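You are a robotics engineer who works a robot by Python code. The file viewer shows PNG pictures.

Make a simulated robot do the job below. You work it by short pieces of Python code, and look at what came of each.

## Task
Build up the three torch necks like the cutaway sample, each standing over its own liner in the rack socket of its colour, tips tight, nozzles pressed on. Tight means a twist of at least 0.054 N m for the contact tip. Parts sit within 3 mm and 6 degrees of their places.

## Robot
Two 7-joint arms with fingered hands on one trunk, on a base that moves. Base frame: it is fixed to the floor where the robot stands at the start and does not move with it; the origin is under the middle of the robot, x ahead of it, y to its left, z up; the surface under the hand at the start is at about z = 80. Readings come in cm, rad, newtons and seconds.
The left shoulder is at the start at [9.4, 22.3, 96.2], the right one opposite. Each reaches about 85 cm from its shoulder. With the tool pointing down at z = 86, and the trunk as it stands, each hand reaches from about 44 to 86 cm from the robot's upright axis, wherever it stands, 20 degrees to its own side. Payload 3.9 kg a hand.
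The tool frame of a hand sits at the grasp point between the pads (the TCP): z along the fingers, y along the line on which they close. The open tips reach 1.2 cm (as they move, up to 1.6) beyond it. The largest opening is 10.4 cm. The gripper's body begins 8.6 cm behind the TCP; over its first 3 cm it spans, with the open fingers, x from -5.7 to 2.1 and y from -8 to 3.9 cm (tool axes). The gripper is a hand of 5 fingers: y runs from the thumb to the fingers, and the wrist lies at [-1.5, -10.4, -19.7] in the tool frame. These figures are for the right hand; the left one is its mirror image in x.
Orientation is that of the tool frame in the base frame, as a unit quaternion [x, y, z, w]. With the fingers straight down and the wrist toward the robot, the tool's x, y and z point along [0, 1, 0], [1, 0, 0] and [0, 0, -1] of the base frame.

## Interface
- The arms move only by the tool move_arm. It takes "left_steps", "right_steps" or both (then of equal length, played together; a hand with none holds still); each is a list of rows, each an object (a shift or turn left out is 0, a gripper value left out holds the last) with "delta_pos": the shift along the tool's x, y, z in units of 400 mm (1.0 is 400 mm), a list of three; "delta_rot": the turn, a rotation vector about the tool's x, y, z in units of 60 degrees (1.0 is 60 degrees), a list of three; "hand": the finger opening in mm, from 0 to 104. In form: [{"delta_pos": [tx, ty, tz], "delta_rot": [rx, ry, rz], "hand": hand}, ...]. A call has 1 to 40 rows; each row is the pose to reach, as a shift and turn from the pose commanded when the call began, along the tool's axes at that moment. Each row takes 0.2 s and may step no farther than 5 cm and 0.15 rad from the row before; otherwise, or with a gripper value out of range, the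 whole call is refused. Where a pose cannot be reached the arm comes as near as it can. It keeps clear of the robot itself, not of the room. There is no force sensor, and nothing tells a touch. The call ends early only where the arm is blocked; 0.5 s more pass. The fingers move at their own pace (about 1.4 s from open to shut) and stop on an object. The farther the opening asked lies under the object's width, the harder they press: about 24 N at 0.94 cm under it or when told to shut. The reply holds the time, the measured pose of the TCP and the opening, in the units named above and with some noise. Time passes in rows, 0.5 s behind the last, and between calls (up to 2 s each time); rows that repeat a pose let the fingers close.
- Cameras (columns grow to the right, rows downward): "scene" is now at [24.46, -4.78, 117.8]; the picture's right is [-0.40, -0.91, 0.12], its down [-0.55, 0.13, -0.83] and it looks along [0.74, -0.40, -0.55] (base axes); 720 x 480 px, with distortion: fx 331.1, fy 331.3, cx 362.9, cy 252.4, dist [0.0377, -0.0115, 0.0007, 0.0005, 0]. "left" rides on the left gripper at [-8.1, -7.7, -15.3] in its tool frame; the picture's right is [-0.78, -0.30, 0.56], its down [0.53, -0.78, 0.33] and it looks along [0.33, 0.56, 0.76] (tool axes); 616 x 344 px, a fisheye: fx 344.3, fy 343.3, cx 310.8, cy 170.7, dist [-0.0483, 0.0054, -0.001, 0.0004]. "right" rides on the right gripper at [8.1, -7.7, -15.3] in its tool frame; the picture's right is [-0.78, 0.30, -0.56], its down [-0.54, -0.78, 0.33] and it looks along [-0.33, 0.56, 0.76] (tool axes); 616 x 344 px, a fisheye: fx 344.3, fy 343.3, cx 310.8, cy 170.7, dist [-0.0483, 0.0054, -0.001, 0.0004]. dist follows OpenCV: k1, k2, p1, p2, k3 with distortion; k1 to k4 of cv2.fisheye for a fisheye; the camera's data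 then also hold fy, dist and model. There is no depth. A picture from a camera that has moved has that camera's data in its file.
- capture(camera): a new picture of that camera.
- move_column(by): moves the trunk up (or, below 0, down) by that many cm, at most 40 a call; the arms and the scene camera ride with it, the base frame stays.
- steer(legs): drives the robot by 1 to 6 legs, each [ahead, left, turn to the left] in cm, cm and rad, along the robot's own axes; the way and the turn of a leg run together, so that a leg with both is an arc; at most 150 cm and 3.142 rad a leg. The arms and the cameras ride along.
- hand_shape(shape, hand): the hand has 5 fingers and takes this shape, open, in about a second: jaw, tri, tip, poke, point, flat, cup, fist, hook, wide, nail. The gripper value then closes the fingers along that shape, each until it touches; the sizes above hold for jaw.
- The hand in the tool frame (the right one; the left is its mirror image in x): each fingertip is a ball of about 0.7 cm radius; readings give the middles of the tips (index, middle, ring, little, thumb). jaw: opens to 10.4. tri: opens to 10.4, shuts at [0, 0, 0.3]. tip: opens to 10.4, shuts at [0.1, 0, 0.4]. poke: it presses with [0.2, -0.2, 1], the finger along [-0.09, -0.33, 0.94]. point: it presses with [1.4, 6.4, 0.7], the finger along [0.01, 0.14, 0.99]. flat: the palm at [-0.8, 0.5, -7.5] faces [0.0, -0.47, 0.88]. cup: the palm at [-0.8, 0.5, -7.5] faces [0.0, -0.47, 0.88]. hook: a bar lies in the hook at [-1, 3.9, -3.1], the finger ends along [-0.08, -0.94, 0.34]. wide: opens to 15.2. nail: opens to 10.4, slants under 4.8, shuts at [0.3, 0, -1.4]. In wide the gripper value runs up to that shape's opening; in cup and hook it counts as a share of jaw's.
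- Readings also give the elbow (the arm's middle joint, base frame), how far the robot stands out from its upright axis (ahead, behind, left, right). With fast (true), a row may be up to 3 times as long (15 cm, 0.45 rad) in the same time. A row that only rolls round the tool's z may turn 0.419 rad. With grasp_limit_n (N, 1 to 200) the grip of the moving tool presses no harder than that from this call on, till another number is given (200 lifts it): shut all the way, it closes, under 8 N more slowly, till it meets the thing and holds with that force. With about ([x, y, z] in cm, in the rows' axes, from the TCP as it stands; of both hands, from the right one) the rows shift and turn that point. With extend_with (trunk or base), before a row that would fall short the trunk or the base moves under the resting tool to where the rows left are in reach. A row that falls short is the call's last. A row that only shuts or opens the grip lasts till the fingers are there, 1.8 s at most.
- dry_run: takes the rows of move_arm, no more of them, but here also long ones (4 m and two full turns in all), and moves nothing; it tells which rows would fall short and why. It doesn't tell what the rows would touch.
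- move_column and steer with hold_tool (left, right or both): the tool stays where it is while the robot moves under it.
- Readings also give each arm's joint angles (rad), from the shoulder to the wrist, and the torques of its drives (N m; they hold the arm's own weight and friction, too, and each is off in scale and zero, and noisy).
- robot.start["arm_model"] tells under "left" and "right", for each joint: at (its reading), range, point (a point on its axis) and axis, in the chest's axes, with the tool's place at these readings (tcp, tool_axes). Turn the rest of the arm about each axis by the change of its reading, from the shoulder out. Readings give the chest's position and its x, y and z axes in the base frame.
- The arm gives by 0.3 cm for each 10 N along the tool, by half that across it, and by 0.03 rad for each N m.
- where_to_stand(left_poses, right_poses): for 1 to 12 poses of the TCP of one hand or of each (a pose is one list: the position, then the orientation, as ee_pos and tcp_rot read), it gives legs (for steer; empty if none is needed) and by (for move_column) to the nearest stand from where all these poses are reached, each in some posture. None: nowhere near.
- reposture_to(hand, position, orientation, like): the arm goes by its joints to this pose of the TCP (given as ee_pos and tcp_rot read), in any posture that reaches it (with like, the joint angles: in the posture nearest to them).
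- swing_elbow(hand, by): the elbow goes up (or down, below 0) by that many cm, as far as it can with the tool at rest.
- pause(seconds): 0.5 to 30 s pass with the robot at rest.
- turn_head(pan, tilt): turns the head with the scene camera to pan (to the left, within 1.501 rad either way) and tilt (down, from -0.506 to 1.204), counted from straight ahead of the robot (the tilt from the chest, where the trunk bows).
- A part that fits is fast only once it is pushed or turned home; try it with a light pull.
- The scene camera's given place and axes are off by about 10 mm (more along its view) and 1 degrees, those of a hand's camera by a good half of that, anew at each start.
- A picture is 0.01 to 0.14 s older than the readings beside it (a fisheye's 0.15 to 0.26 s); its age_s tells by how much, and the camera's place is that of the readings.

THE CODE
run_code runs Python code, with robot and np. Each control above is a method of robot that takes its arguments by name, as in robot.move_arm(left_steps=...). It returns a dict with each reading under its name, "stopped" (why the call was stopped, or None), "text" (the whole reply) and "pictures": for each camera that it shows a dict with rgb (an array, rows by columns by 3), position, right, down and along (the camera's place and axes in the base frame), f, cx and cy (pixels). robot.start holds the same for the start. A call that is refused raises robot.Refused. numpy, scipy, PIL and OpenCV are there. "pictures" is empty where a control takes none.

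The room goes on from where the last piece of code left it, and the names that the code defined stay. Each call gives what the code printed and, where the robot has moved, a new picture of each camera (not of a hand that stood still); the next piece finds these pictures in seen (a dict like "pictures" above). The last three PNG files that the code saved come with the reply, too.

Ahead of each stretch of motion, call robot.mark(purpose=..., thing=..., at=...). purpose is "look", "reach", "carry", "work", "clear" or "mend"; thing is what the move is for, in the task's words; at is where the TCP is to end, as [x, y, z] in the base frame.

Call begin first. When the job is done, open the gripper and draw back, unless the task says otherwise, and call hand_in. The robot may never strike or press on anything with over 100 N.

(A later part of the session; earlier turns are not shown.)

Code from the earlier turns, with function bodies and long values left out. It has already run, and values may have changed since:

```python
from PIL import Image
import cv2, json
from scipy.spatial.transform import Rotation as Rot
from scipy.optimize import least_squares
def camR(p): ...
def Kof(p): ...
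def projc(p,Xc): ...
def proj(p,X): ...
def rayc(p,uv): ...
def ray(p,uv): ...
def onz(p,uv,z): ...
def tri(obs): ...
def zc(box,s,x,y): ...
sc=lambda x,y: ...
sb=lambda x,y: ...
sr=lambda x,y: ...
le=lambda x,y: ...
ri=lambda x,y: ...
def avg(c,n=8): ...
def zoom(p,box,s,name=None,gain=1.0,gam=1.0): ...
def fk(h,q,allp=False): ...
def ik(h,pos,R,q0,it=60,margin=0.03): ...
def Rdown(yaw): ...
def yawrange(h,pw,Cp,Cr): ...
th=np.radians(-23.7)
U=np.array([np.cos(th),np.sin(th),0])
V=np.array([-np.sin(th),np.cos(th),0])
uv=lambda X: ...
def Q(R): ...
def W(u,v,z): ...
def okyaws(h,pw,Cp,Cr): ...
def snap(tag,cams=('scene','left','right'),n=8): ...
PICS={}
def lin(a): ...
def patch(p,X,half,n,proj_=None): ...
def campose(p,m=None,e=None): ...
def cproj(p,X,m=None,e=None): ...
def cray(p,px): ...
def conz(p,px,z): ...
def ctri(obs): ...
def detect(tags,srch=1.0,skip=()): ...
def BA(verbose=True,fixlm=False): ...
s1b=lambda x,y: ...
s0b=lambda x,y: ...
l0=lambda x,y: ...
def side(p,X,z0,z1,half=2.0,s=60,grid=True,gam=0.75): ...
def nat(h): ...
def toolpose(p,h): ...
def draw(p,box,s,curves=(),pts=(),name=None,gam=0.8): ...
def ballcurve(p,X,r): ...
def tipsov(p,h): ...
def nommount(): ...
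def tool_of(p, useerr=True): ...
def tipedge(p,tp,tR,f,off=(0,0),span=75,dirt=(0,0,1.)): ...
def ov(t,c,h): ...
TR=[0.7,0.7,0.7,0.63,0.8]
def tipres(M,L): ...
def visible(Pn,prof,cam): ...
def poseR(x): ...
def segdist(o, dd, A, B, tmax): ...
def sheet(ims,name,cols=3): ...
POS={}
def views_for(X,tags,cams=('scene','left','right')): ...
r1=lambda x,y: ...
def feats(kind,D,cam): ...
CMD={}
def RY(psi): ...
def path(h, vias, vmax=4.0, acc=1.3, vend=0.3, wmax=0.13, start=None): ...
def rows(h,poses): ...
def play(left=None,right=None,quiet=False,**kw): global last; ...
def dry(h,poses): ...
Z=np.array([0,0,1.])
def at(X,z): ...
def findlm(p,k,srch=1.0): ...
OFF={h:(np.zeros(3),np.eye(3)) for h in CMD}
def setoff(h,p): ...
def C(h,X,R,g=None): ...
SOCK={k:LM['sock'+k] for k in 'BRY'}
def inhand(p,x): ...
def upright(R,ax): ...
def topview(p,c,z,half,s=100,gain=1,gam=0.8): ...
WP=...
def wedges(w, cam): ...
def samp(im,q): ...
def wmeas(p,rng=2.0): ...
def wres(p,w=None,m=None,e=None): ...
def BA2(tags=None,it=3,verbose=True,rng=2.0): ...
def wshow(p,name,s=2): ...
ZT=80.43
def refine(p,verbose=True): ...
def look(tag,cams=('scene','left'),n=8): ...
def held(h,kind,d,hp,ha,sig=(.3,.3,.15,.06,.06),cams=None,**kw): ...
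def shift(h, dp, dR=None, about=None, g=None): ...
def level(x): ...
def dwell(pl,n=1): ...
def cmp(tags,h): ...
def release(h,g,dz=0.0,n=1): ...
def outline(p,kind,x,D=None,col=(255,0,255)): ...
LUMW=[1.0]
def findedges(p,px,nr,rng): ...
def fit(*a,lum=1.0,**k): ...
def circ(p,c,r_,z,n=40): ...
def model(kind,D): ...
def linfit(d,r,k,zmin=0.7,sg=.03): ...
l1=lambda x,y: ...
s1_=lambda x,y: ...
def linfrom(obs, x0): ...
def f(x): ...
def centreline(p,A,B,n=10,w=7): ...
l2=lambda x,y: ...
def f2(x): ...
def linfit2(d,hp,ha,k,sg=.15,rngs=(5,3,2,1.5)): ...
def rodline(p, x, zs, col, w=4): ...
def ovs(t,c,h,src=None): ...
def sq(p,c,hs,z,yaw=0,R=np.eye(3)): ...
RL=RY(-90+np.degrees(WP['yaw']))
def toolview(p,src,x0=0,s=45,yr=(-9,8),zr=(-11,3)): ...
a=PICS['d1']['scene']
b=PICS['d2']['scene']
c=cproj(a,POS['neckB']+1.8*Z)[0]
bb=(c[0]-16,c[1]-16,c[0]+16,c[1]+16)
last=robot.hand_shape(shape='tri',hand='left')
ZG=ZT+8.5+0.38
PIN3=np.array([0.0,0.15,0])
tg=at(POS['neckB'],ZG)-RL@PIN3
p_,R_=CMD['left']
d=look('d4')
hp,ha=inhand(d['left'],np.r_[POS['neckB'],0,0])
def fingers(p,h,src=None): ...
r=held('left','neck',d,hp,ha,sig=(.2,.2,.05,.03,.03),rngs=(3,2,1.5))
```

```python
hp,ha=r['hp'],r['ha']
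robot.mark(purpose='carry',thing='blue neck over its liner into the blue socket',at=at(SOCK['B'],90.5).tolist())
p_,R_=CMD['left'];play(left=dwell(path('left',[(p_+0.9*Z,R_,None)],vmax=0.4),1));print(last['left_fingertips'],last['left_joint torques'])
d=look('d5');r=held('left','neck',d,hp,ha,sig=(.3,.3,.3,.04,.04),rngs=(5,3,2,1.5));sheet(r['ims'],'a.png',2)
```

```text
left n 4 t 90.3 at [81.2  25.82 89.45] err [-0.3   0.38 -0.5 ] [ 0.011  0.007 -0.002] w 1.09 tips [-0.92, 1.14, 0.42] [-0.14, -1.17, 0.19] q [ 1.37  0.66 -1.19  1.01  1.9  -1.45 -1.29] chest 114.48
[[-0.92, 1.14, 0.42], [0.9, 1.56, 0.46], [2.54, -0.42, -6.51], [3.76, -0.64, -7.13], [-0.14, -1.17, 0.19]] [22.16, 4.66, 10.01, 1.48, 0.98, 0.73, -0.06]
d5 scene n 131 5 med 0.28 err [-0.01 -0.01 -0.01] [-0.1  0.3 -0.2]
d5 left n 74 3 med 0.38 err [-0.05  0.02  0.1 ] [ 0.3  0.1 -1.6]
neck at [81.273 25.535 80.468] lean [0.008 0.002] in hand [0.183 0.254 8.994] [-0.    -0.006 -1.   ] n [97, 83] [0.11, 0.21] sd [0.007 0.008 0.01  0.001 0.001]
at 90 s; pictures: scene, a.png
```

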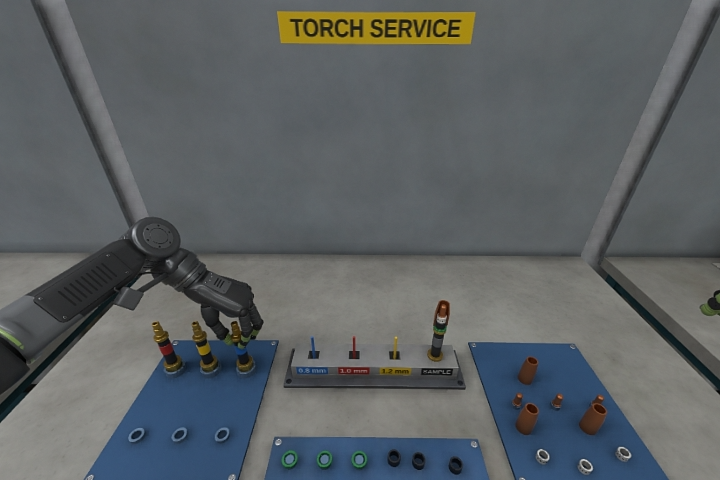

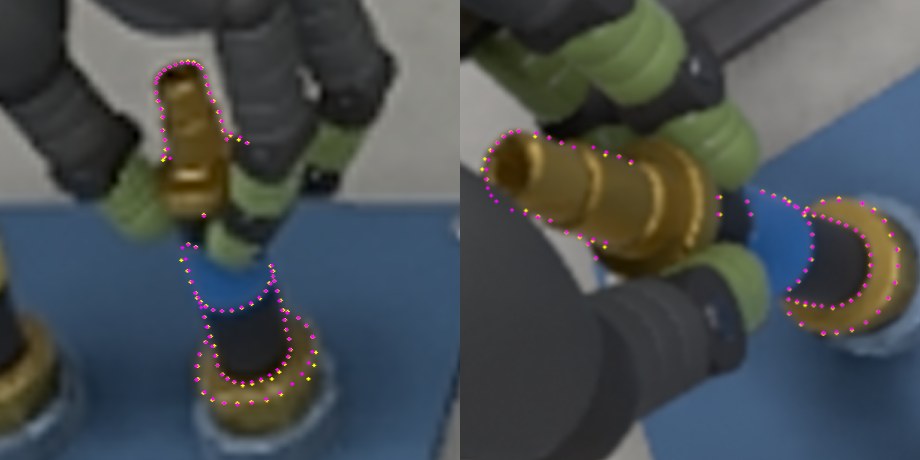

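```python
def jac(h,rd):
    p,R,pts,axs=fk(h,rd[h+'_joint angles'],True);Cr=np.array(rd['chest axes']).T
    return np.r_[Cr@np.cross(axs,p-pts).T/100,Cr@axs.T]
def wrench(h,rd,rd0,full=False):
    J=jac(h,rd);dt=np.array(rd[h+'_joint torques'])-np.array(rd0[h+'_joint torques']);w=1/np.array([.4,.3,.25,.2,.06,.06,.04])
    F=np.linalg.lstsq(J[:3].T*w[:,None],dt*w,rcond=None)[0]
    if full:
        F6=np.linalg.lstsq(J.T*w[:,None],dt*w,rcond=None)[0];return uv(F),uv(F6[:3]),uv(F6[3:]),dt-J[:3].T@F
    return uv(F)
for t in('d1','d2','d3','d4','d5'): print(t,PICS[t]['left']['rd']['left_joint torques'])
print(wrench('left',PICS['d5']['left']['rd'],PICS['d4']['left']['rd'],True))
print('liner on rim',wrench('left',PICS['b6']['left']['rd'],PICS['b52']['left']['rd'],True))
ims=[]
for t,c in(('d4','left'),('d5','left'),('d5','scene'),('b2','left'),('a2','left'),('s1','scene')):
    p=PICS[t][c];k='neckY' if t=='a2' else 'neckB';cc=cproj(p,POS[k]+1.5*Z)[0];h_=2.4*p['f']/np.linalg.norm(POS[k]-p['position'])*(1.25 if c=='scene' else 1.1)
    ims.append(cv2.resize(draw(p,(cc[0]-h_,cc[1]-h_,cc[0]+h_,cc[1]+h_),460/2/h_,pts=[(circ(p,POS[k],1.35,ZT+1.2),(255,0,255)),(circ(p,POS[k],1.75,ZT+1.2),(0,255,255))],gam=0.55),(460,460)))
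sheet(ims,'a.png')
```

```text
d1 [16.6, 2.19, 5.73, 0.98, 0.51, 0.35, -0.04]
d2 [16.33, 2.3, 5.77, 0.94, 0.53, 0.34, -0.07]
d3 [16.29, 1.74, 6.05, 1.13, 0.49, 0.33, -0.04]
d4 [16.45, 3.36, 6.2, 0.71, 0.24, 0.42, -0.13]
d5 [22.16, 4.66, 10.01, 1.48, 0.98, 0.73, -0.06]
(array([ 0.988,  1.647, 10.973]), array([-3.511,  1.335, 11.048]), array([ 0.079, -0.902,  0.501]), array([-0.464,  0.327,  0.238,  0.384, -0.026,  0.023,  0.024]))
liner on rim (array([-0.532, -0.413, -6.888]), array([-0.785,  0.164, -6.944]), array([-0.118, -0.044, -0.127]), array([ 0.086,  0.175, -0.104,  0.034,  0.014,  0.037, -0.056]))
at 90 s; pictures: a.png
```

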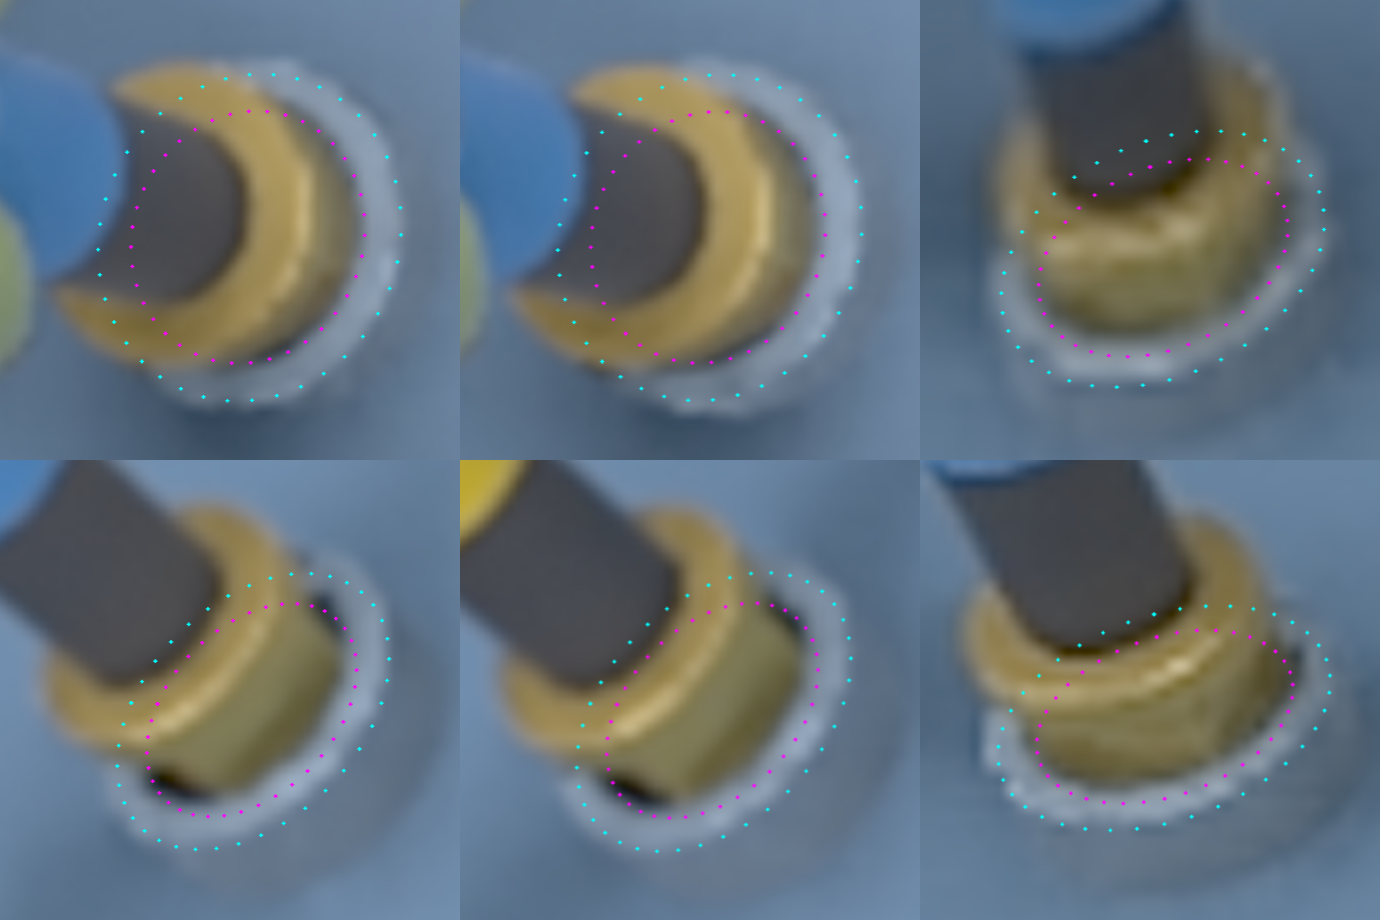

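```python
robot.mark(purpose='work',thing='blue neck, eased out of its holder',at=at(POS['neckB'],91.0).tolist())
rd0=PICS['d4']['left']['rd'];pc,Rc=CMD['left']
play(left=dwell([(pc+W(-0.15,0,0),Rc,None),(pc+W(-0.3,-0.1,0),Rc,None)],2));print(wrench('left',last,rd0),last['left_fingertips'])
d=look('d6');r=held('left','neck',d,r['hp'],r['ha'],sig=(.4,.4,.4,.04,.04),rngs=(6,4,3,2,1.5));sheet(r['ims'],'a.png',2)
```

```text
left n 4 t 91.3 at [81.1  25.66 90.02] err [-0.1   0.32  0.07] [0.004 0.002 0.   ] w 1.15 tips [-0.92, 1.14, 0.42] [-0.14, -1.17, 0.19] q [ 1.37  0.67 -1.18  1.03  1.9  -1.45 -1.28] chest 114.49
[-1.304 -1.038  4.368] [[-0.92, 1.14, 0.42], [0.96, 1.37, 0.32], [2.54, -0.42, -6.51], [3.76, -0.64, -7.13], [-0.14, -1.17, 0.19]]
d6 scene n 131 4 med 0.28 err [ 0.  0. -0.] [-0.1  0.5 -0.6]
d6 left n 74 3 med 0.38 err [-0.05  0.01 -0.01] [2.1 1.1 0.3]
neck at [81.255 25.534 80.952] lean [-0.005  0.004] in hand [0.306 0.201 8.976] [-0.005 -0.006 -1.   ] n [97, 78] [0.21, 0.27] sd [0.007 0.008 0.011 0.001 0.001]
at 91 s; pictures: scene, left, a.png
```

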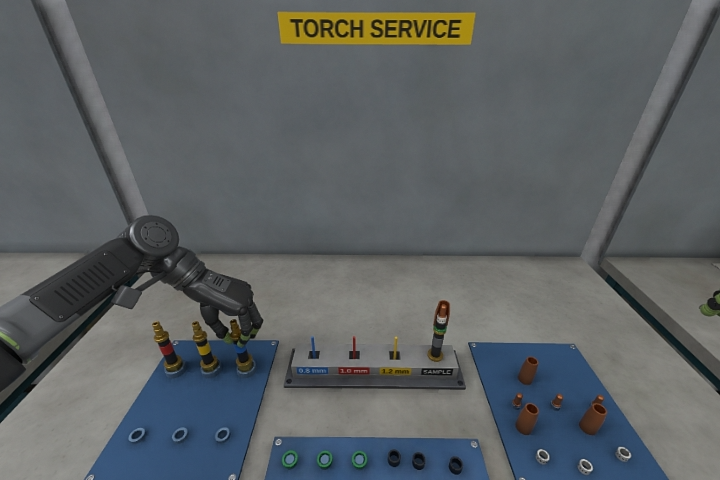

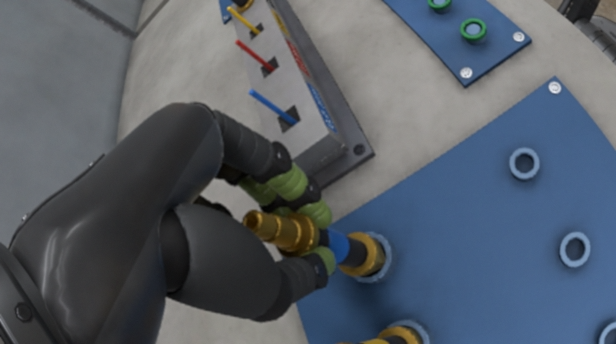

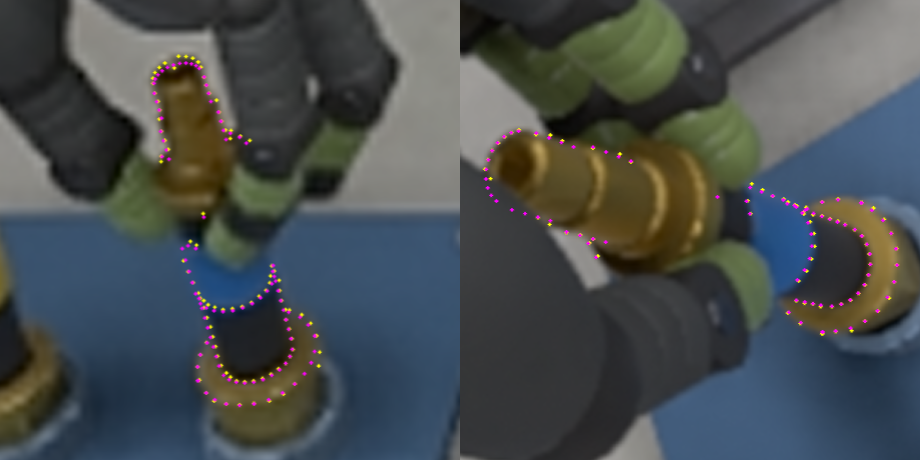

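```python
def helix(h,c,rad,dz,n,ph0=0,step=np.pi/2):
    p,R=CMD[h];out=[]
    for i in range(n):
        a=ph0+step*(i+1);k=rad if i<n-1 else 0;out.append((p+c+k*(np.cos(a)*U+np.sin(a)*V)+dz*(i+1)/n*Z,R,None))
    return out
play(left=dwell(helix('left',W(0.14,0.03,0),0.13,1.6,6,np.pi),2));print(wrench('left',last,rd0),last['left_fingertips'])
d=look('d7');r=held('left','neck',d,r['hp'],r['ha'],sig=(.4,.4,.4,.04,.04),rngs=(6,4,3,2,1.5));sheet(r['ims'],'a.png',2)
```

```text
left n 8 t 93.0 at [81.25 25.7  91.71] err [-0.09  0.33  0.16] [0.006 0.    0.   ] w 1.17 tips [-0.89, 0.96, 0.33] [-0.04, -1.24, 0.27] q [ 1.4   0.67 -1.18  1.03  1.9  -1.48 -1.26] chest 114.45
[-0.768 -1.722  1.087] [[-0.89, 0.96, 0.33], [1.01, 1.43, 0.36], [2.54, -0.42, -6.51], [3.76, -0.64, -7.13], [-0.04, -1.24, 0.27]]
d7 scene n 132 4 med 0.28 err [-0.   -0.02  0.  ] [ 0.   0.4 -0.4]
d7 left n 81 3 med 0.31 err [-0.04 -0.05  0.16] [0.9 1.  0.4]
neck at [81.366 25.68  82.792] lean [-0.001 -0.021] in hand [ 0.282 -0.021  8.956] [-0.002  0.02  -1.   ] n [96, 81] [0.11, 0.27] sd [0.007 0.008 0.01  0.001 0.001]
at 93 s; pictures: scene, left, a.png
```

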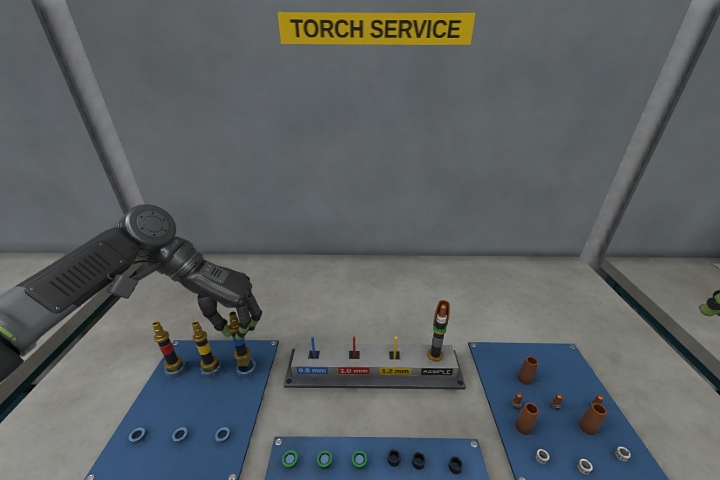

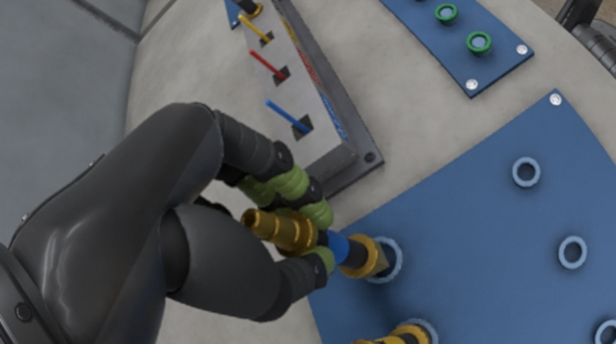

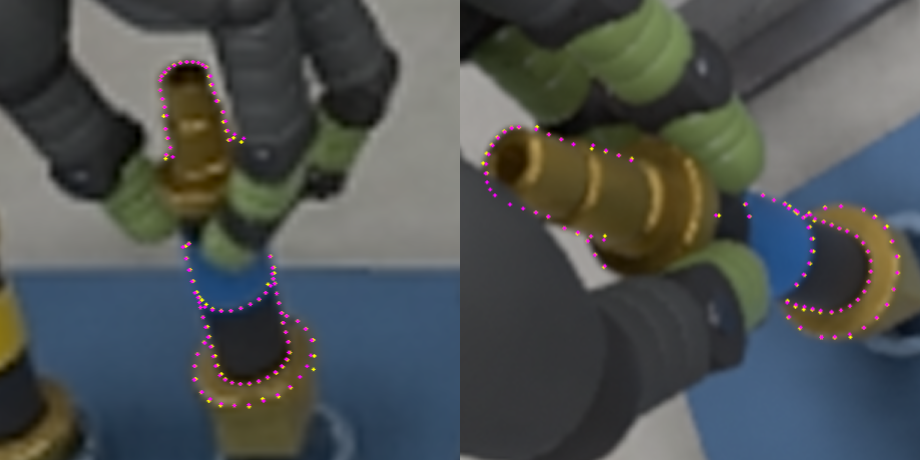

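```python
hp,ha=r['hp'],r['ha'];OFF['left']=(W(-0.18,0.26,0.22),OFF['left'][1])
robot.mark(purpose='carry',thing='blue neck over its liner into the blue socket',at=at(SOCK['B'],90.6).tolist())
Rt=upright(RL,ha);tg=at(SOCK['B'],89.9)-Rt@hp;p0,R0=CMD['left']
pl=path('left',[(p0+W(0.2,-1.5,5.5),R0,None),C('left',tg+W(0,4,1.3),Rt),C('left',tg+0.9*Z,Rt),C('left',tg,Rt)],vmax=3,acc=0.9)
play(left=dwell(pl,5))
d=look('d8');r=held('left','neck',d,hp,ha,sig=(.3,.3,.2,.04,.04),rngs=(4,3,2,1.5))
FOOT=dict(hs=0.95,z0=0.0,z1=2.4)
def footfeat(x,yaw,hs,z0,cam):
    Ro=poseR(x)@Rot.from_euler('z',th+WP['yaw']+yaw).as_matrix();cl=Ro.T@(cam-x[:3]);Pn=[];T=[]
    cs=np.array([[1,1],[-1,1],[-1,-1],[1,-1]])*hs;ns=np.array([[0,1],[-1,0],[0,-1],[1,0]]);front=ns@cl[:2]>hs+0.5
    return Ro,cl,cs,front
def footpts(x,yaw,hs,z0,cam,front=None):
    Ro,cl,cs,fr=footfeat(x,yaw,hs,z0,cam);fr=fr if front is None else front;Pn=[];T=[]
    for i in range(4):
        a,b=cs[i],cs[(i+1)%4]
        if fr[i]:
            for f in np.linspace(.12,.88,8): Pn.append([*(a+f*(b-a)),z0]);T.append([*(b-a),0])
        if fr[i]!=fr[i-1]:
            for z in np.linspace(z0+.2,2.2,8): Pn.append([*a,z]);T.append([0,0,1])
    Pn=np.array(Pn,float);T=np.array(T,float);return Pn@Ro.T+x[:3],T@Ro.T,fr,Pn,cl
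def footfit(d,x,yaw0=0,free=False,zhide=None):
    y=np.array([yaw0,FOOT['hs'],FOOT['z0']]);y0=y.copy();vs=list(d.values())
    for rng in(3,2,1.5,1.5):
        M=[]
        for p in vs:
            t=campose(p)[0];X,T,fr,Pn,cl=footpts(x,*y,t);a=cproj(p,X);tg=cproj(p,X+.01*T)-a;tg/=np.linalg.norm(tg,axis=1)[:,None];nr=np.c_[-tg[:,1],tg[:,0]]
            dd=cl-Pn;ok=np.ones(len(X),bool)
            for zf in(2.5,3.0): q=Pn+dd*((zf-Pn[:,2])/dd[:,2])[:,None];ok&=np.hypot(q[:,0],q[:,1])>1.6
            if zhide: ok&=X[:,2]>zhide
            LUMW[0]=0.6;e,st=findedges(p,a,nr,rng);LUMW[0]=1;M.append((p,t,fr,e,nr,ok&(st>5)))
        f=lambda y:np.concatenate([((cproj(p,footpts(x,*y,t,fr)[0])-e)*nr).sum(1)[ok]/0.3 for p,t,fr,e,nr,ok in M]+[(y-y0)/([.3,.2,.3] if free else [.3,.003,.003])])
        s=least_squares(f,y,loss='cauchy',f_scale=1.5);y=s.x
    print('foot yaw deg %.1f'%np.degrees(y[0]),y[1:],'sd',np.sqrt(np.diag(np.linalg.inv(s.jac.T@s.jac))),[int(m[5].sum()) for m in M],'med %.2f'%np.median(abs(s.fun)*.3));ims=[]
    for p,t,fr,e,nr,ok in M:
        cc=cproj(p,x[:3]+1.2*Z)[0];h_=2.3*p['f']/np.linalg.norm(x[:3]-t)
        ims.append(cv2.resize(draw(p,(cc[0]-h_,cc[1]-h_,cc[0]+h_,cc[1]+h_),460/2/h_,pts=[(e[ok],(255,255,0)),(cproj(p,footpts(x,*y,t,fr)[0]),(255,0,255))],gam=0.7),(460,460)))
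    return y,ims
y,ims=footfit(d,r['x'],free=True);sheet(r['ims']+ims,'a.png',2)
```

```text
left n 16 t 96.3 at [82.07 12.02 98.85] err [-0.16  0.14  0.22] [ 0.002  0.003 -0.002] w 1.03 tips [-0.85, 0.87, 0.44] [-0.04, -1.33, 0.32] q [ 1.54  0.44 -1.21  1.04  1.89 -1.43 -0.99] chest 114.49
d8 scene n 135 5 med 0.28 err [-0.01 -0.03 -0.01] [ 0.   0.2 -0.2]
d8 left n 87 4 med 0.42 err [-0.05 -0.03  0.19] [ 1.1  2.5 -0.5]
neck at [82.181 11.974 89.874] lean [0.008 0.003] in hand [ 0.197 -0.064  8.954] [ 0.004  0.015 -1.   ] n [101, 82] [0.1, 0.28] sd [0.007 0.008 0.011 0.001 0.001]
foot yaw deg -3.2 [0.949 0.264] sd [0.014 0.01  0.03 ] [25, 15] med 0.10
at 96 s; pictures: scene, left, a.png
```

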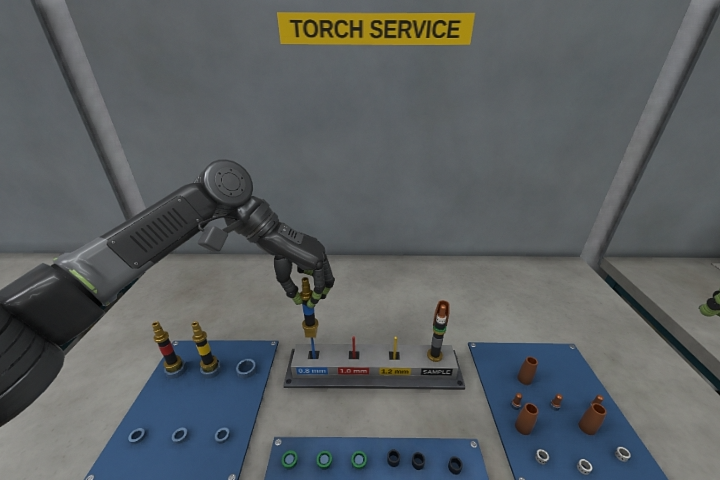

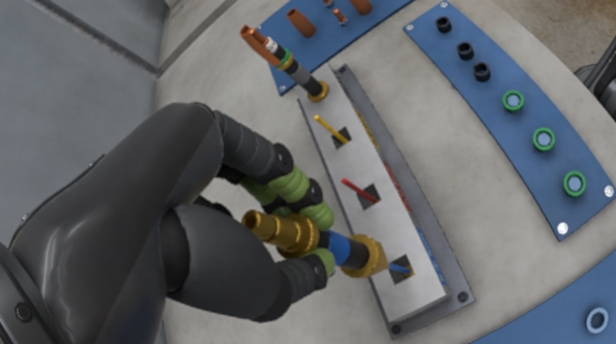

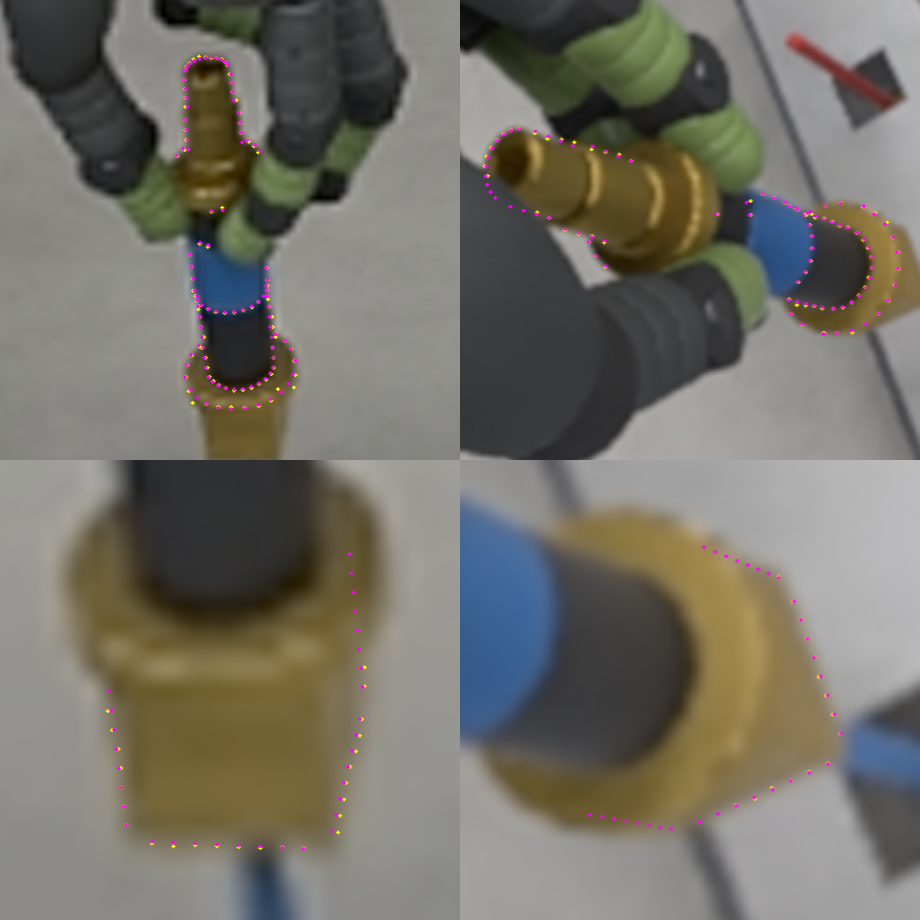

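```python
FOOT.update(hs=0.95,z0=0.26)
def align(h,x,tgt,yaw=0.0,lev=True):
    dR=Rot.from_euler('z',-yaw).as_matrix()@(level(x) if lev else np.eye(3));return shift(h,tgt-x[:3],dR,x[:3])
rd0=last;x=r['x'];v=align('left',x,at(SOCK['B'],87.8),y[0])
play(left=dwell(path('left',[(v[0]+1.6*Z,v[1],None),v],vmax=0.6,wmax=0.04),3));print(wrench('left',last,rd0))
d=look('d9');r=held('left','neck',d,r['hp'],r['ha'],sig=(.3,.3,.2,.04,.04),rngs=(4,3,2,1.5));y,ims=footfit(d,r['x']);sheet(r['ims']+ims,'a.png',2);print(uv(SOCK['B']))
```

```text
left n 8 t 98.0 at [82.1  11.95 96.75] err [-0.2   0.09  0.19] [ 0.004  0.005 -0.002] w 1.04 tips [-0.91, 1.12, 0.4] [-0.04, -1.33, 0.32] q [ 1.5   0.46 -1.22  1.09  1.86 -1.36 -0.94] chest 114.49
[ 0.168 -0.053  0.592]
d9 scene n 133 5 med 0.28 err [-0.02 -0.03 -0.01] [ 0.1  0.2 -0.2]
d9 left n 78 3 med 0.42 err [ 0.02  0.03 -0.1 ] [ 1.6  1.7 -1.3]
neck at [82.375 11.846 87.732] lean [0.003 0.004] in hand [ 0.196 -0.038  8.971] [ 0.004  0.012 -1.   ] n [100, 84] [0.11, 0.22] sd [0.007 0.009 0.011 0.001 0.001]
foot yaw deg 0.9 [0.95 0.26] sd [0.015 0.003 0.003] [24, 15] med 0.11
[82.315 11.982 84.104]
at 98 s; pictures: scene, left, a.png
```

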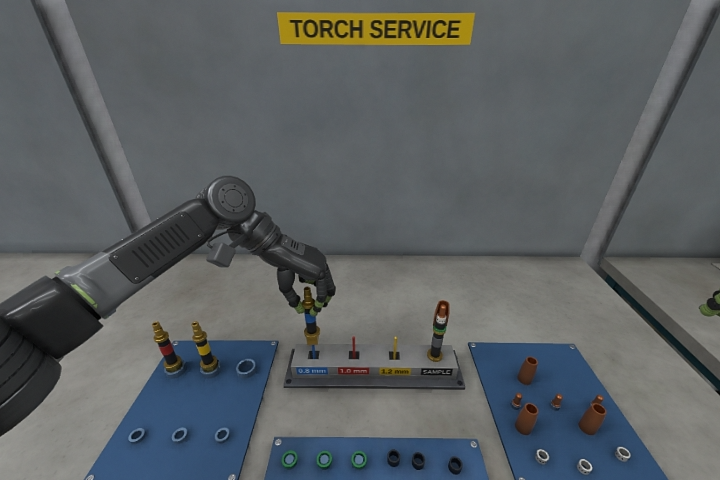

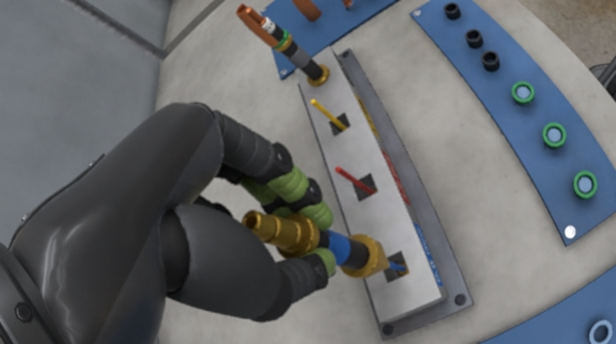

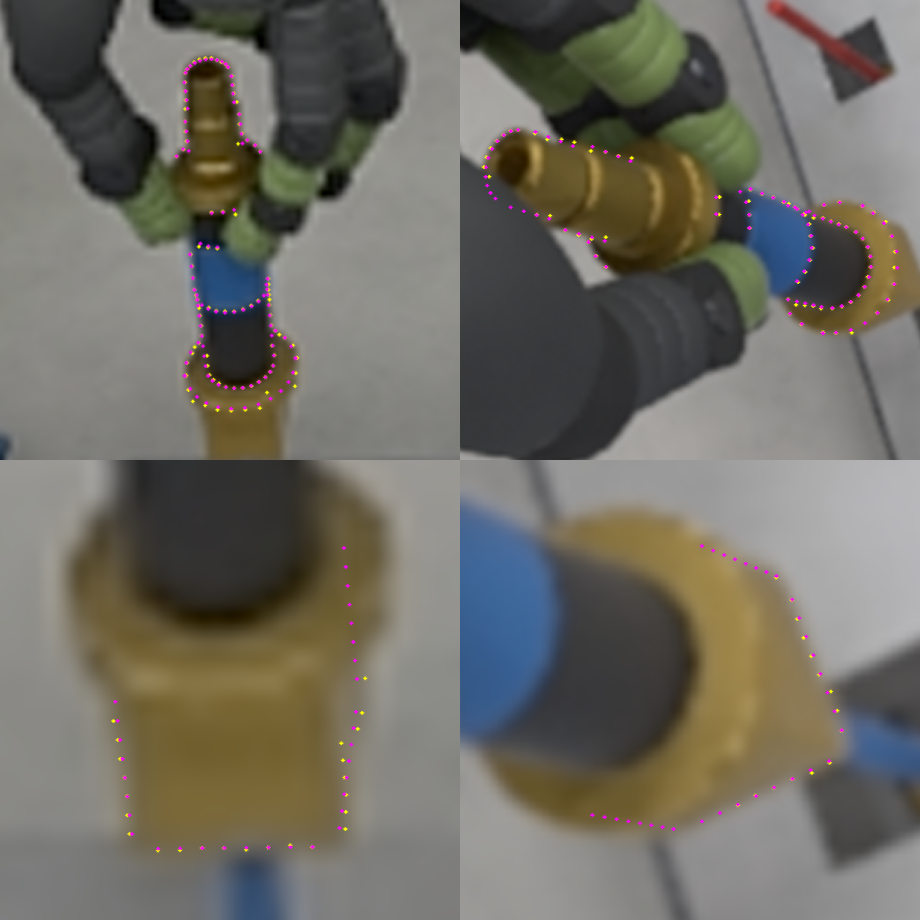

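```python
def neckfit(d,r,k,rd0=None,foot=True,zhide=None):
    r=held('left','neck',d,r['hp'],r['ha'],sig=(.3,.3,.2,.04,.04),rngs=(4,3,2,1.5));r['off']=at(r['x'],0)-at(SOCK[k],0);print('off',uv(r['off'])[:2],'force',wrench('left',last,rd0) if rd0 else '');ims=[]
    if foot: y,ims=footfit(d,r['x'],zhide=zhide);r['yaw']=y[0]
    sheet(r['ims']+ims,'a.png',2);return r
v=align('left',r['x'],at(SOCK['B'],84.35),y[0]*0.6,False)
play(left=dwell(path('left',[(v[0]+2.2*Z,v[1],None),v],vmax=0.9),3))
d=look('d10');r=neckfit(d,r,'B',rd0)
```

```text
left n 8 t 99.7 at [82.04 12.22 93.54] err [-0.2   0.22  0.36] [ 0.004 -0.003 -0.001] w 1.04 tips [-0.91, 1.12, 0.4] [-0.04, -1.33, 0.32] q [ 1.44  0.47 -1.22  1.1   1.83 -1.32 -0.98] chest 114.49
d10 scene n 125 5 med 0.28 err [-0.01 -0.02 -0.01] [-0.1  0.2 -0.1]
d10 left n 71 2 med 0.49 err [0.05 0.04 0.02] [ 1.   1.8 -0.1]
neck at [82.325 12.134 84.447] lean [-0.004  0.002] in hand [ 0.194 -0.036  8.99 ] [ 0.005  0.013 -1.   ] n [101, 85] [0.11, 0.19] sd [0.007 0.009 0.012 0.001 0.001]
off [0.01  0.153] force [0.062 0.158 0.317]
foot yaw deg -0.2 [0.954 0.26 ] sd [0.019 0.009 0.003] [23, 15] med 0.20
at 100 s; pictures: scene, left, a.png
```

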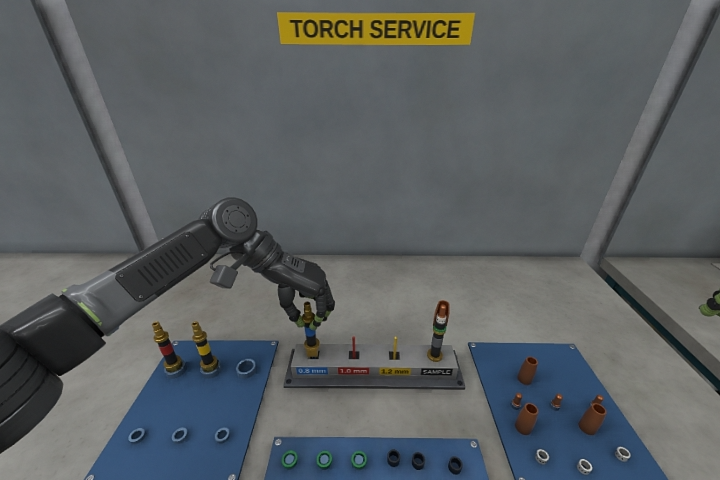

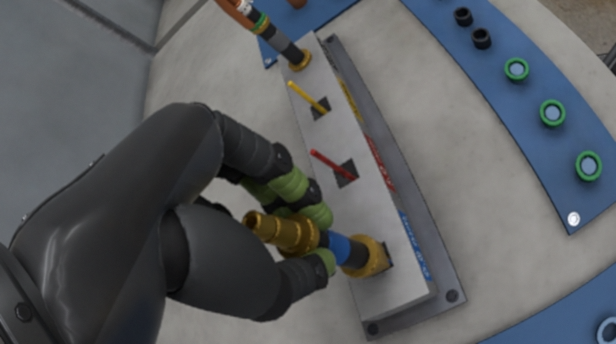

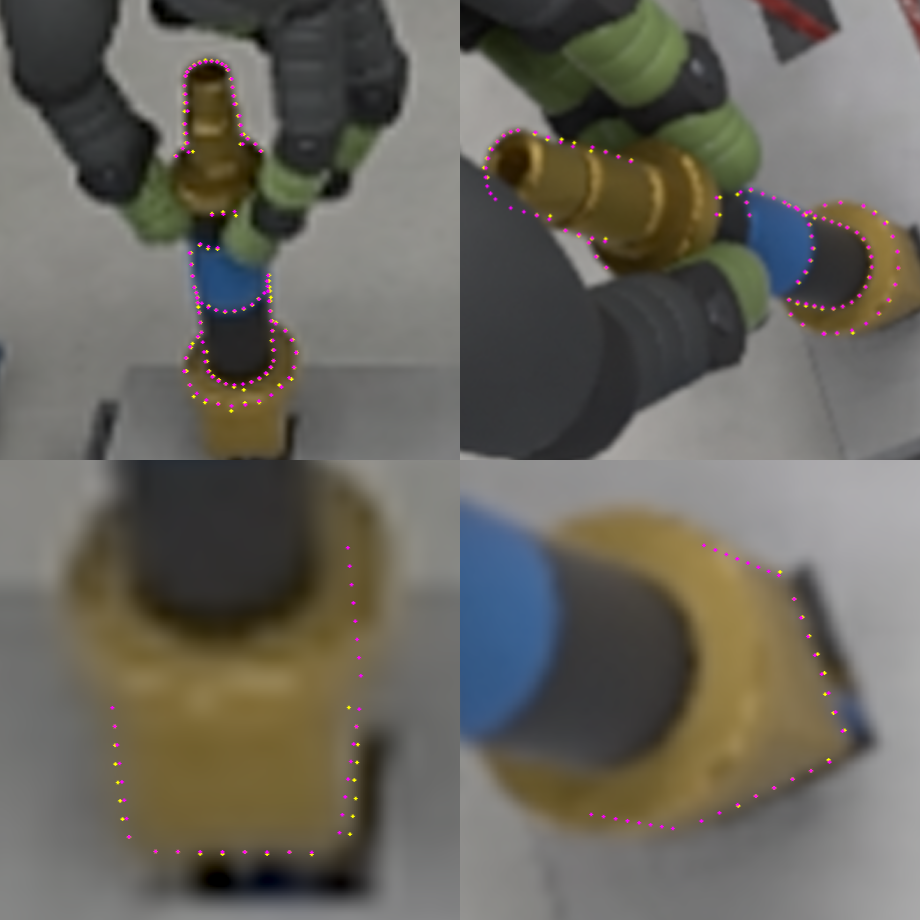

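```python
def step(h,e,dz,n=3,two=True):
    # side correction e while sinking by dz
    pl=([shift(h,0.7*e-0.5*dz*Z)] if two else [])+[shift(h,e-dz*Z)]
    return play(**{h:dwell(pl,n)})
step('left',-r['off'],r['x'][2]-84.1)
d=look('d11');r=neckfit(d,r,'B',rd0)
if np.linalg.norm(r['off'])<0.07:
    e=-r['off'];play(left=dwell([shift('left',e-0.1*Z),shift('left',e-0.35*Z),shift('left',e-0.65*Z)],3))
    d=look('d12');r=neckfit(d,r,'B',rd0,False)
```

```text
left n 5 t 100.8 at [82.19 12.01 93.04] err [-0.04  0.17  0.21] [ 0.004 -0.003 -0.001] w 1.04 tips [-0.91, 1.12, 0.4] [-0.04, -1.33, 0.32] q [ 1.43  0.47 -1.22  1.1   1.83 -1.32 -0.98] chest 114.49
d11 scene n 122 5 med 0.25 err [-0.02 -0.02 -0.01] [-0.   0.2 -0.2]
d11 left n 70 2 med 0.37 err [ 0.04 -0.07  0.17] [0.1 2.  0.6]
neck at [82.352 11.93  84.085] lean [-0.004  0.002] in hand [ 0.197 -0.041  8.991] [ 0.005  0.013 -1.   ] n [102, 86] [0.1, 0.22] sd [0.007 0.009 0.012 0.001 0.001]
off [ 0.037 -0.052] force [ 0.044 -0.337 -0.503]
foot yaw deg -0.6 [0.953 0.26 ] sd [0.014 0.004 0.003] [23, 15] med 0.10
left n 6 t 102.1 at [82.01 12.18 92.32] err [-0.18  0.29  0.14] [ 0.004 -0.003  0.001] w 1.14 tips [-0.93, 0.97, 0.34] [-0.03, -1.31, 0.31] q [ 1.42  0.47 -1.22  1.1   1.82 -1.31 -0.99] chest 114.49
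d12 scene n 122 5 med 0.26 err [-0.01 -0.02 -0.01] [ 0.   0.2 -0.1]
d12 left n 67 2 med 0.39 err [-0.03 -0.03  0.09] [ 0.8  1.5 -0.5]
neck at [82.282 12.007 83.355] lean [-0.002 -0.002] in hand [ 0.165 -0.061  9.001] [ 0.006  0.018 -1.   ] n [100, 80] [0.11, 0.22] sd [0.008 0.009 0.012 0.001 0.001]
off [-0.033  0.025] force [-0.047 -0.962 -0.878]
at 102 s; pictures: scene, left, a.png
```

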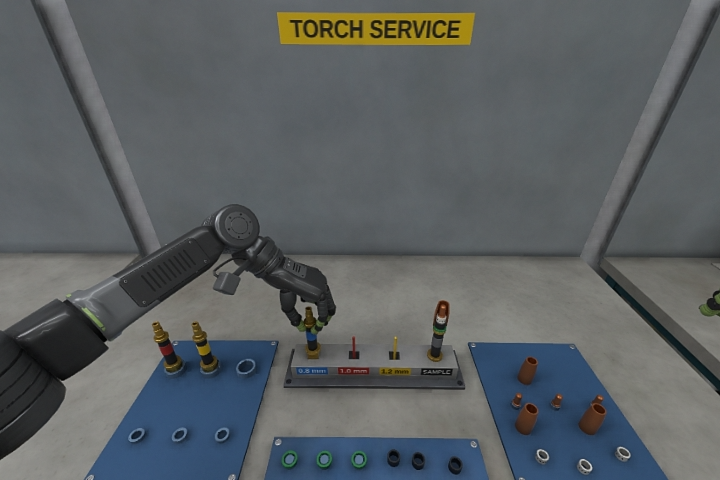

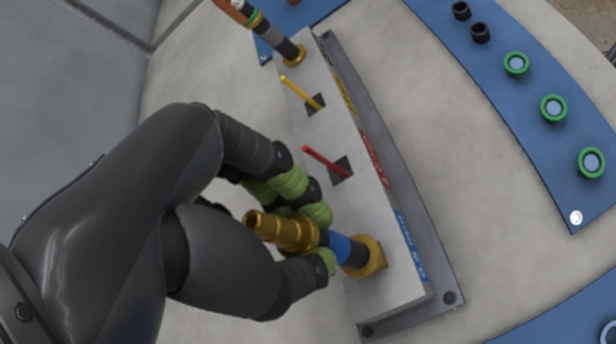

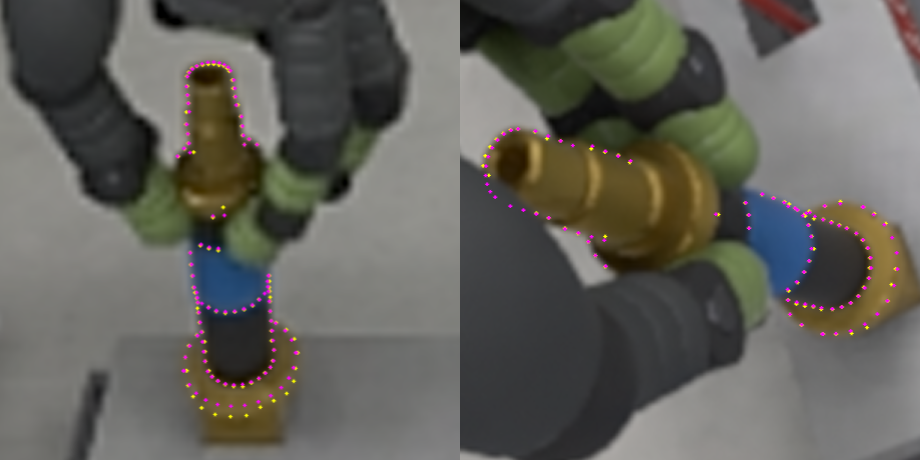

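```python
q=fit('neck',[PICS['a5']['left'],PICS['a7']['left'],PICS['c3']['left'],PICS['s1']['scene'],PICS['d8']['left']],[*SOCK['S'][:2],81.65,0,0],sig=(.3,.3,.3,.02,.02),zmax=9.6,rngs=(2,1.5));print('sample',uv(q['x'][:3]),q['x'][3:],q['med'],uv(SOCK['S']));ZN=q['x'][2]
play(left=dwell(path('left',[shift('left',-r['off']*0.5+(ZN-0.15-r['x'][2])*Z)],vmax=0.5),2))
d=look('d13');r=neckfit(d,r,'B',rd0,False)
```

```text
sample [ 82.335 -12.04   81.714] [-0.001 -0.003] [0.3, 0.31, 0.18, 0.18, 0.23] [ 82.329 -12.049  84.104]
left n 6 t 103.6 at [82.08 12.02 90.6 ] err [-0.13  0.14  0.21] [ 0.004 -0.003 -0.001] w 1.13 tips [-0.93, 0.97, 0.34] [-0.03, -1.31, 0.31] q [ 1.41  0.47 -1.25  1.1   1.84 -1.28 -1.01] chest 114.47
d13 scene n 122 5 med 0.28 err [-0.   -0.02 -0.  ] [ 0.   0.4 -0.2]
d13 left n 67 2 med 0.32 err [ 0.01 -0.04 -0.05] [ 1.3  1.9 -0. ]
neck at [82.258 12.019 81.775] lean [-0.004 -0.002] in hand [ 0.143 -0.084  8.94 ] [ 0.007  0.018 -1.   ] n [99, 80] [0.11, 0.2] sd [0.007 0.008 0.012 0.001 0.001]
off [-0.057  0.038] force [-0.891  0.201 -3.91 ]
at 104 s; pictures: scene, left, a.png
```

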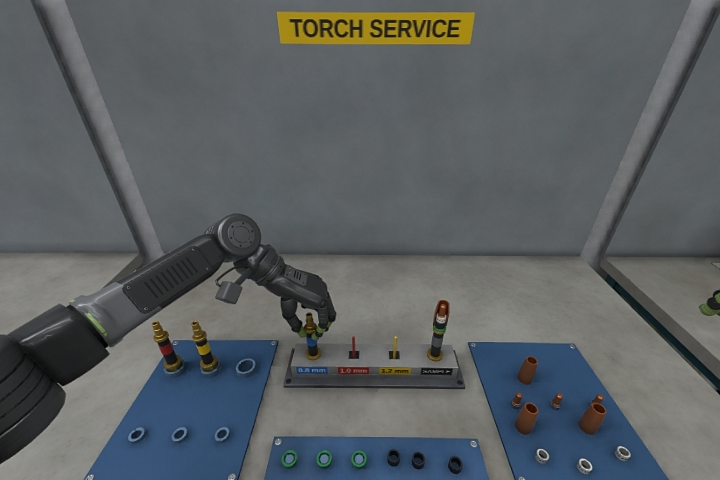

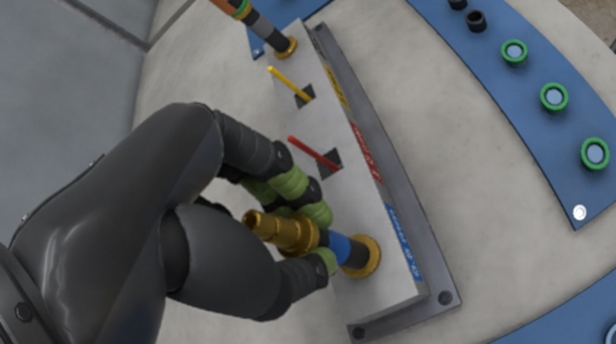

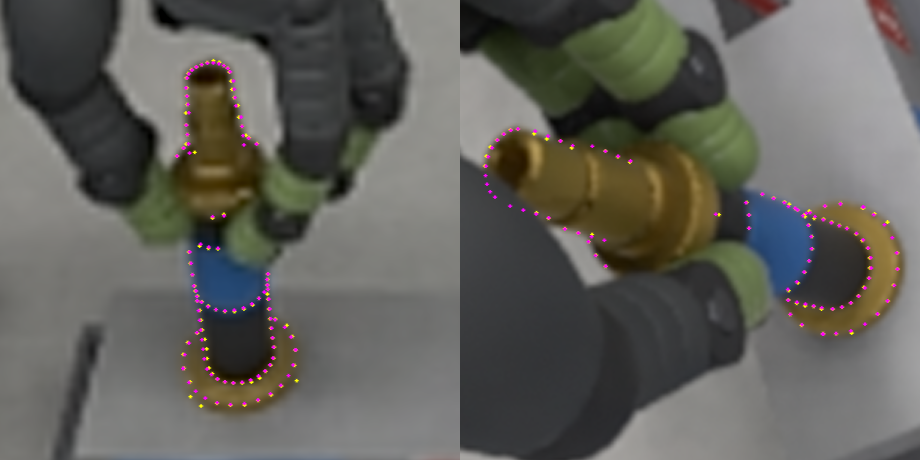

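```python
PIN3=np.array([0.2,0.1,0]);OFF['left']=(W(-0.25,0.25,0.18),Rot.from_rotvec([0.003,0,0]).as_matrix())
robot.mark(purpose='clear',thing='blue neck',at=at(SOCK['B'],97).tolist())
play(left=release('left',34))
def reach_neck(k,vias):
    robot.mark(purpose='reach',thing={'Y':'yellow','R':'red'}[k]+' neck',at=at(POS['neck'+k],ZG).tolist())
    tg=at(POS['neck'+k],ZG)-RL@PIN3;p0,R0=CMD['left']
    pl=path('left',[(p0+5*Z,R0,34)]+vias+[C('left',tg+7*Z,RL,34),C('left',tg+4*Z,RL,34),C('left',tg,RL,34)],vmax=3.5,acc=1.0);play(left=dwell(pl,4))
p0=CMD['left'][0]
reach_neck('Y',[(p0+W(0,1.5,7.6),RL,34)])
d=look('e1');tp,tR=tool_of(d['left']);cmp(['e1'],'left');oc=fingers(d['left'],'left')
r=fit('neck',[d['left'],d['scene']],[*POS['neckY'],0,0],sig=(1,1,.001,.001,.001),occ=[oc,oc]);print(uv(r['x'][:3]),r['med'],'in hand',tR.T@(at(r['x'],ZG-0.38)-tp));ims=r['ims'][:2]
q=fit('neck',[d['scene'],d['left']],[*SOCK['B'][:2],81.7,0,0],sig=(.2,.2,.3,.02,.02));print(uv(q['x'][:3]),q['x'][3:]);sheet(ims+q['ims'],'a.png',2)
```

```text
left n 1 t 105.3 at [82.09 11.99 90.63] err [-0.11  0.11  0.24] [ 0.004 -0.003 -0.001] w 3.39 tips [-0.85, 2.44, 0.45] [0.07, -2.5, 0.29] q [ 1.41  0.47 -1.25  1.1   1.84 -1.28 -1.01] chest 114.47
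left n 19 t 109.2 at [81.19 32.6  89.36] err [-0.16  0.26  0.23] [ 0.004 -0.003  0.004] w 3.39 tips [-0.85, 2.44, 0.45] [0.07, -2.5, 0.29] q [ 1.38  0.71 -1.18  0.87  1.92 -1.53 -1.46] chest 114.67
e1 scene n 123 4 med 0.28 err [-0.01 -0.02 -0.  ] [ 0.2  0.1 -0.6]
e1 left n 46 2 med 0.29 err [-0.1  -0.01  0.12] [ 1.9  0.9 -0.3]
e1 fit [81.09 32.67 89.35] cam [ 0.12 -0.01 -0.1 ] [-1. -2.  0.] ee [ 0.1  -0.07  0.01] [-0. -1.  1.] fk [0.1  0.24 0.16] [-1. -1. -1.]
[81.256 32.511 80.43 ] [0.39, 0.2] in hand [0.161 0.161 0.421]
[82.289 11.989 81.725] [-0.    -0.002]
at 109 s; pictures: scene, left, a.png
```

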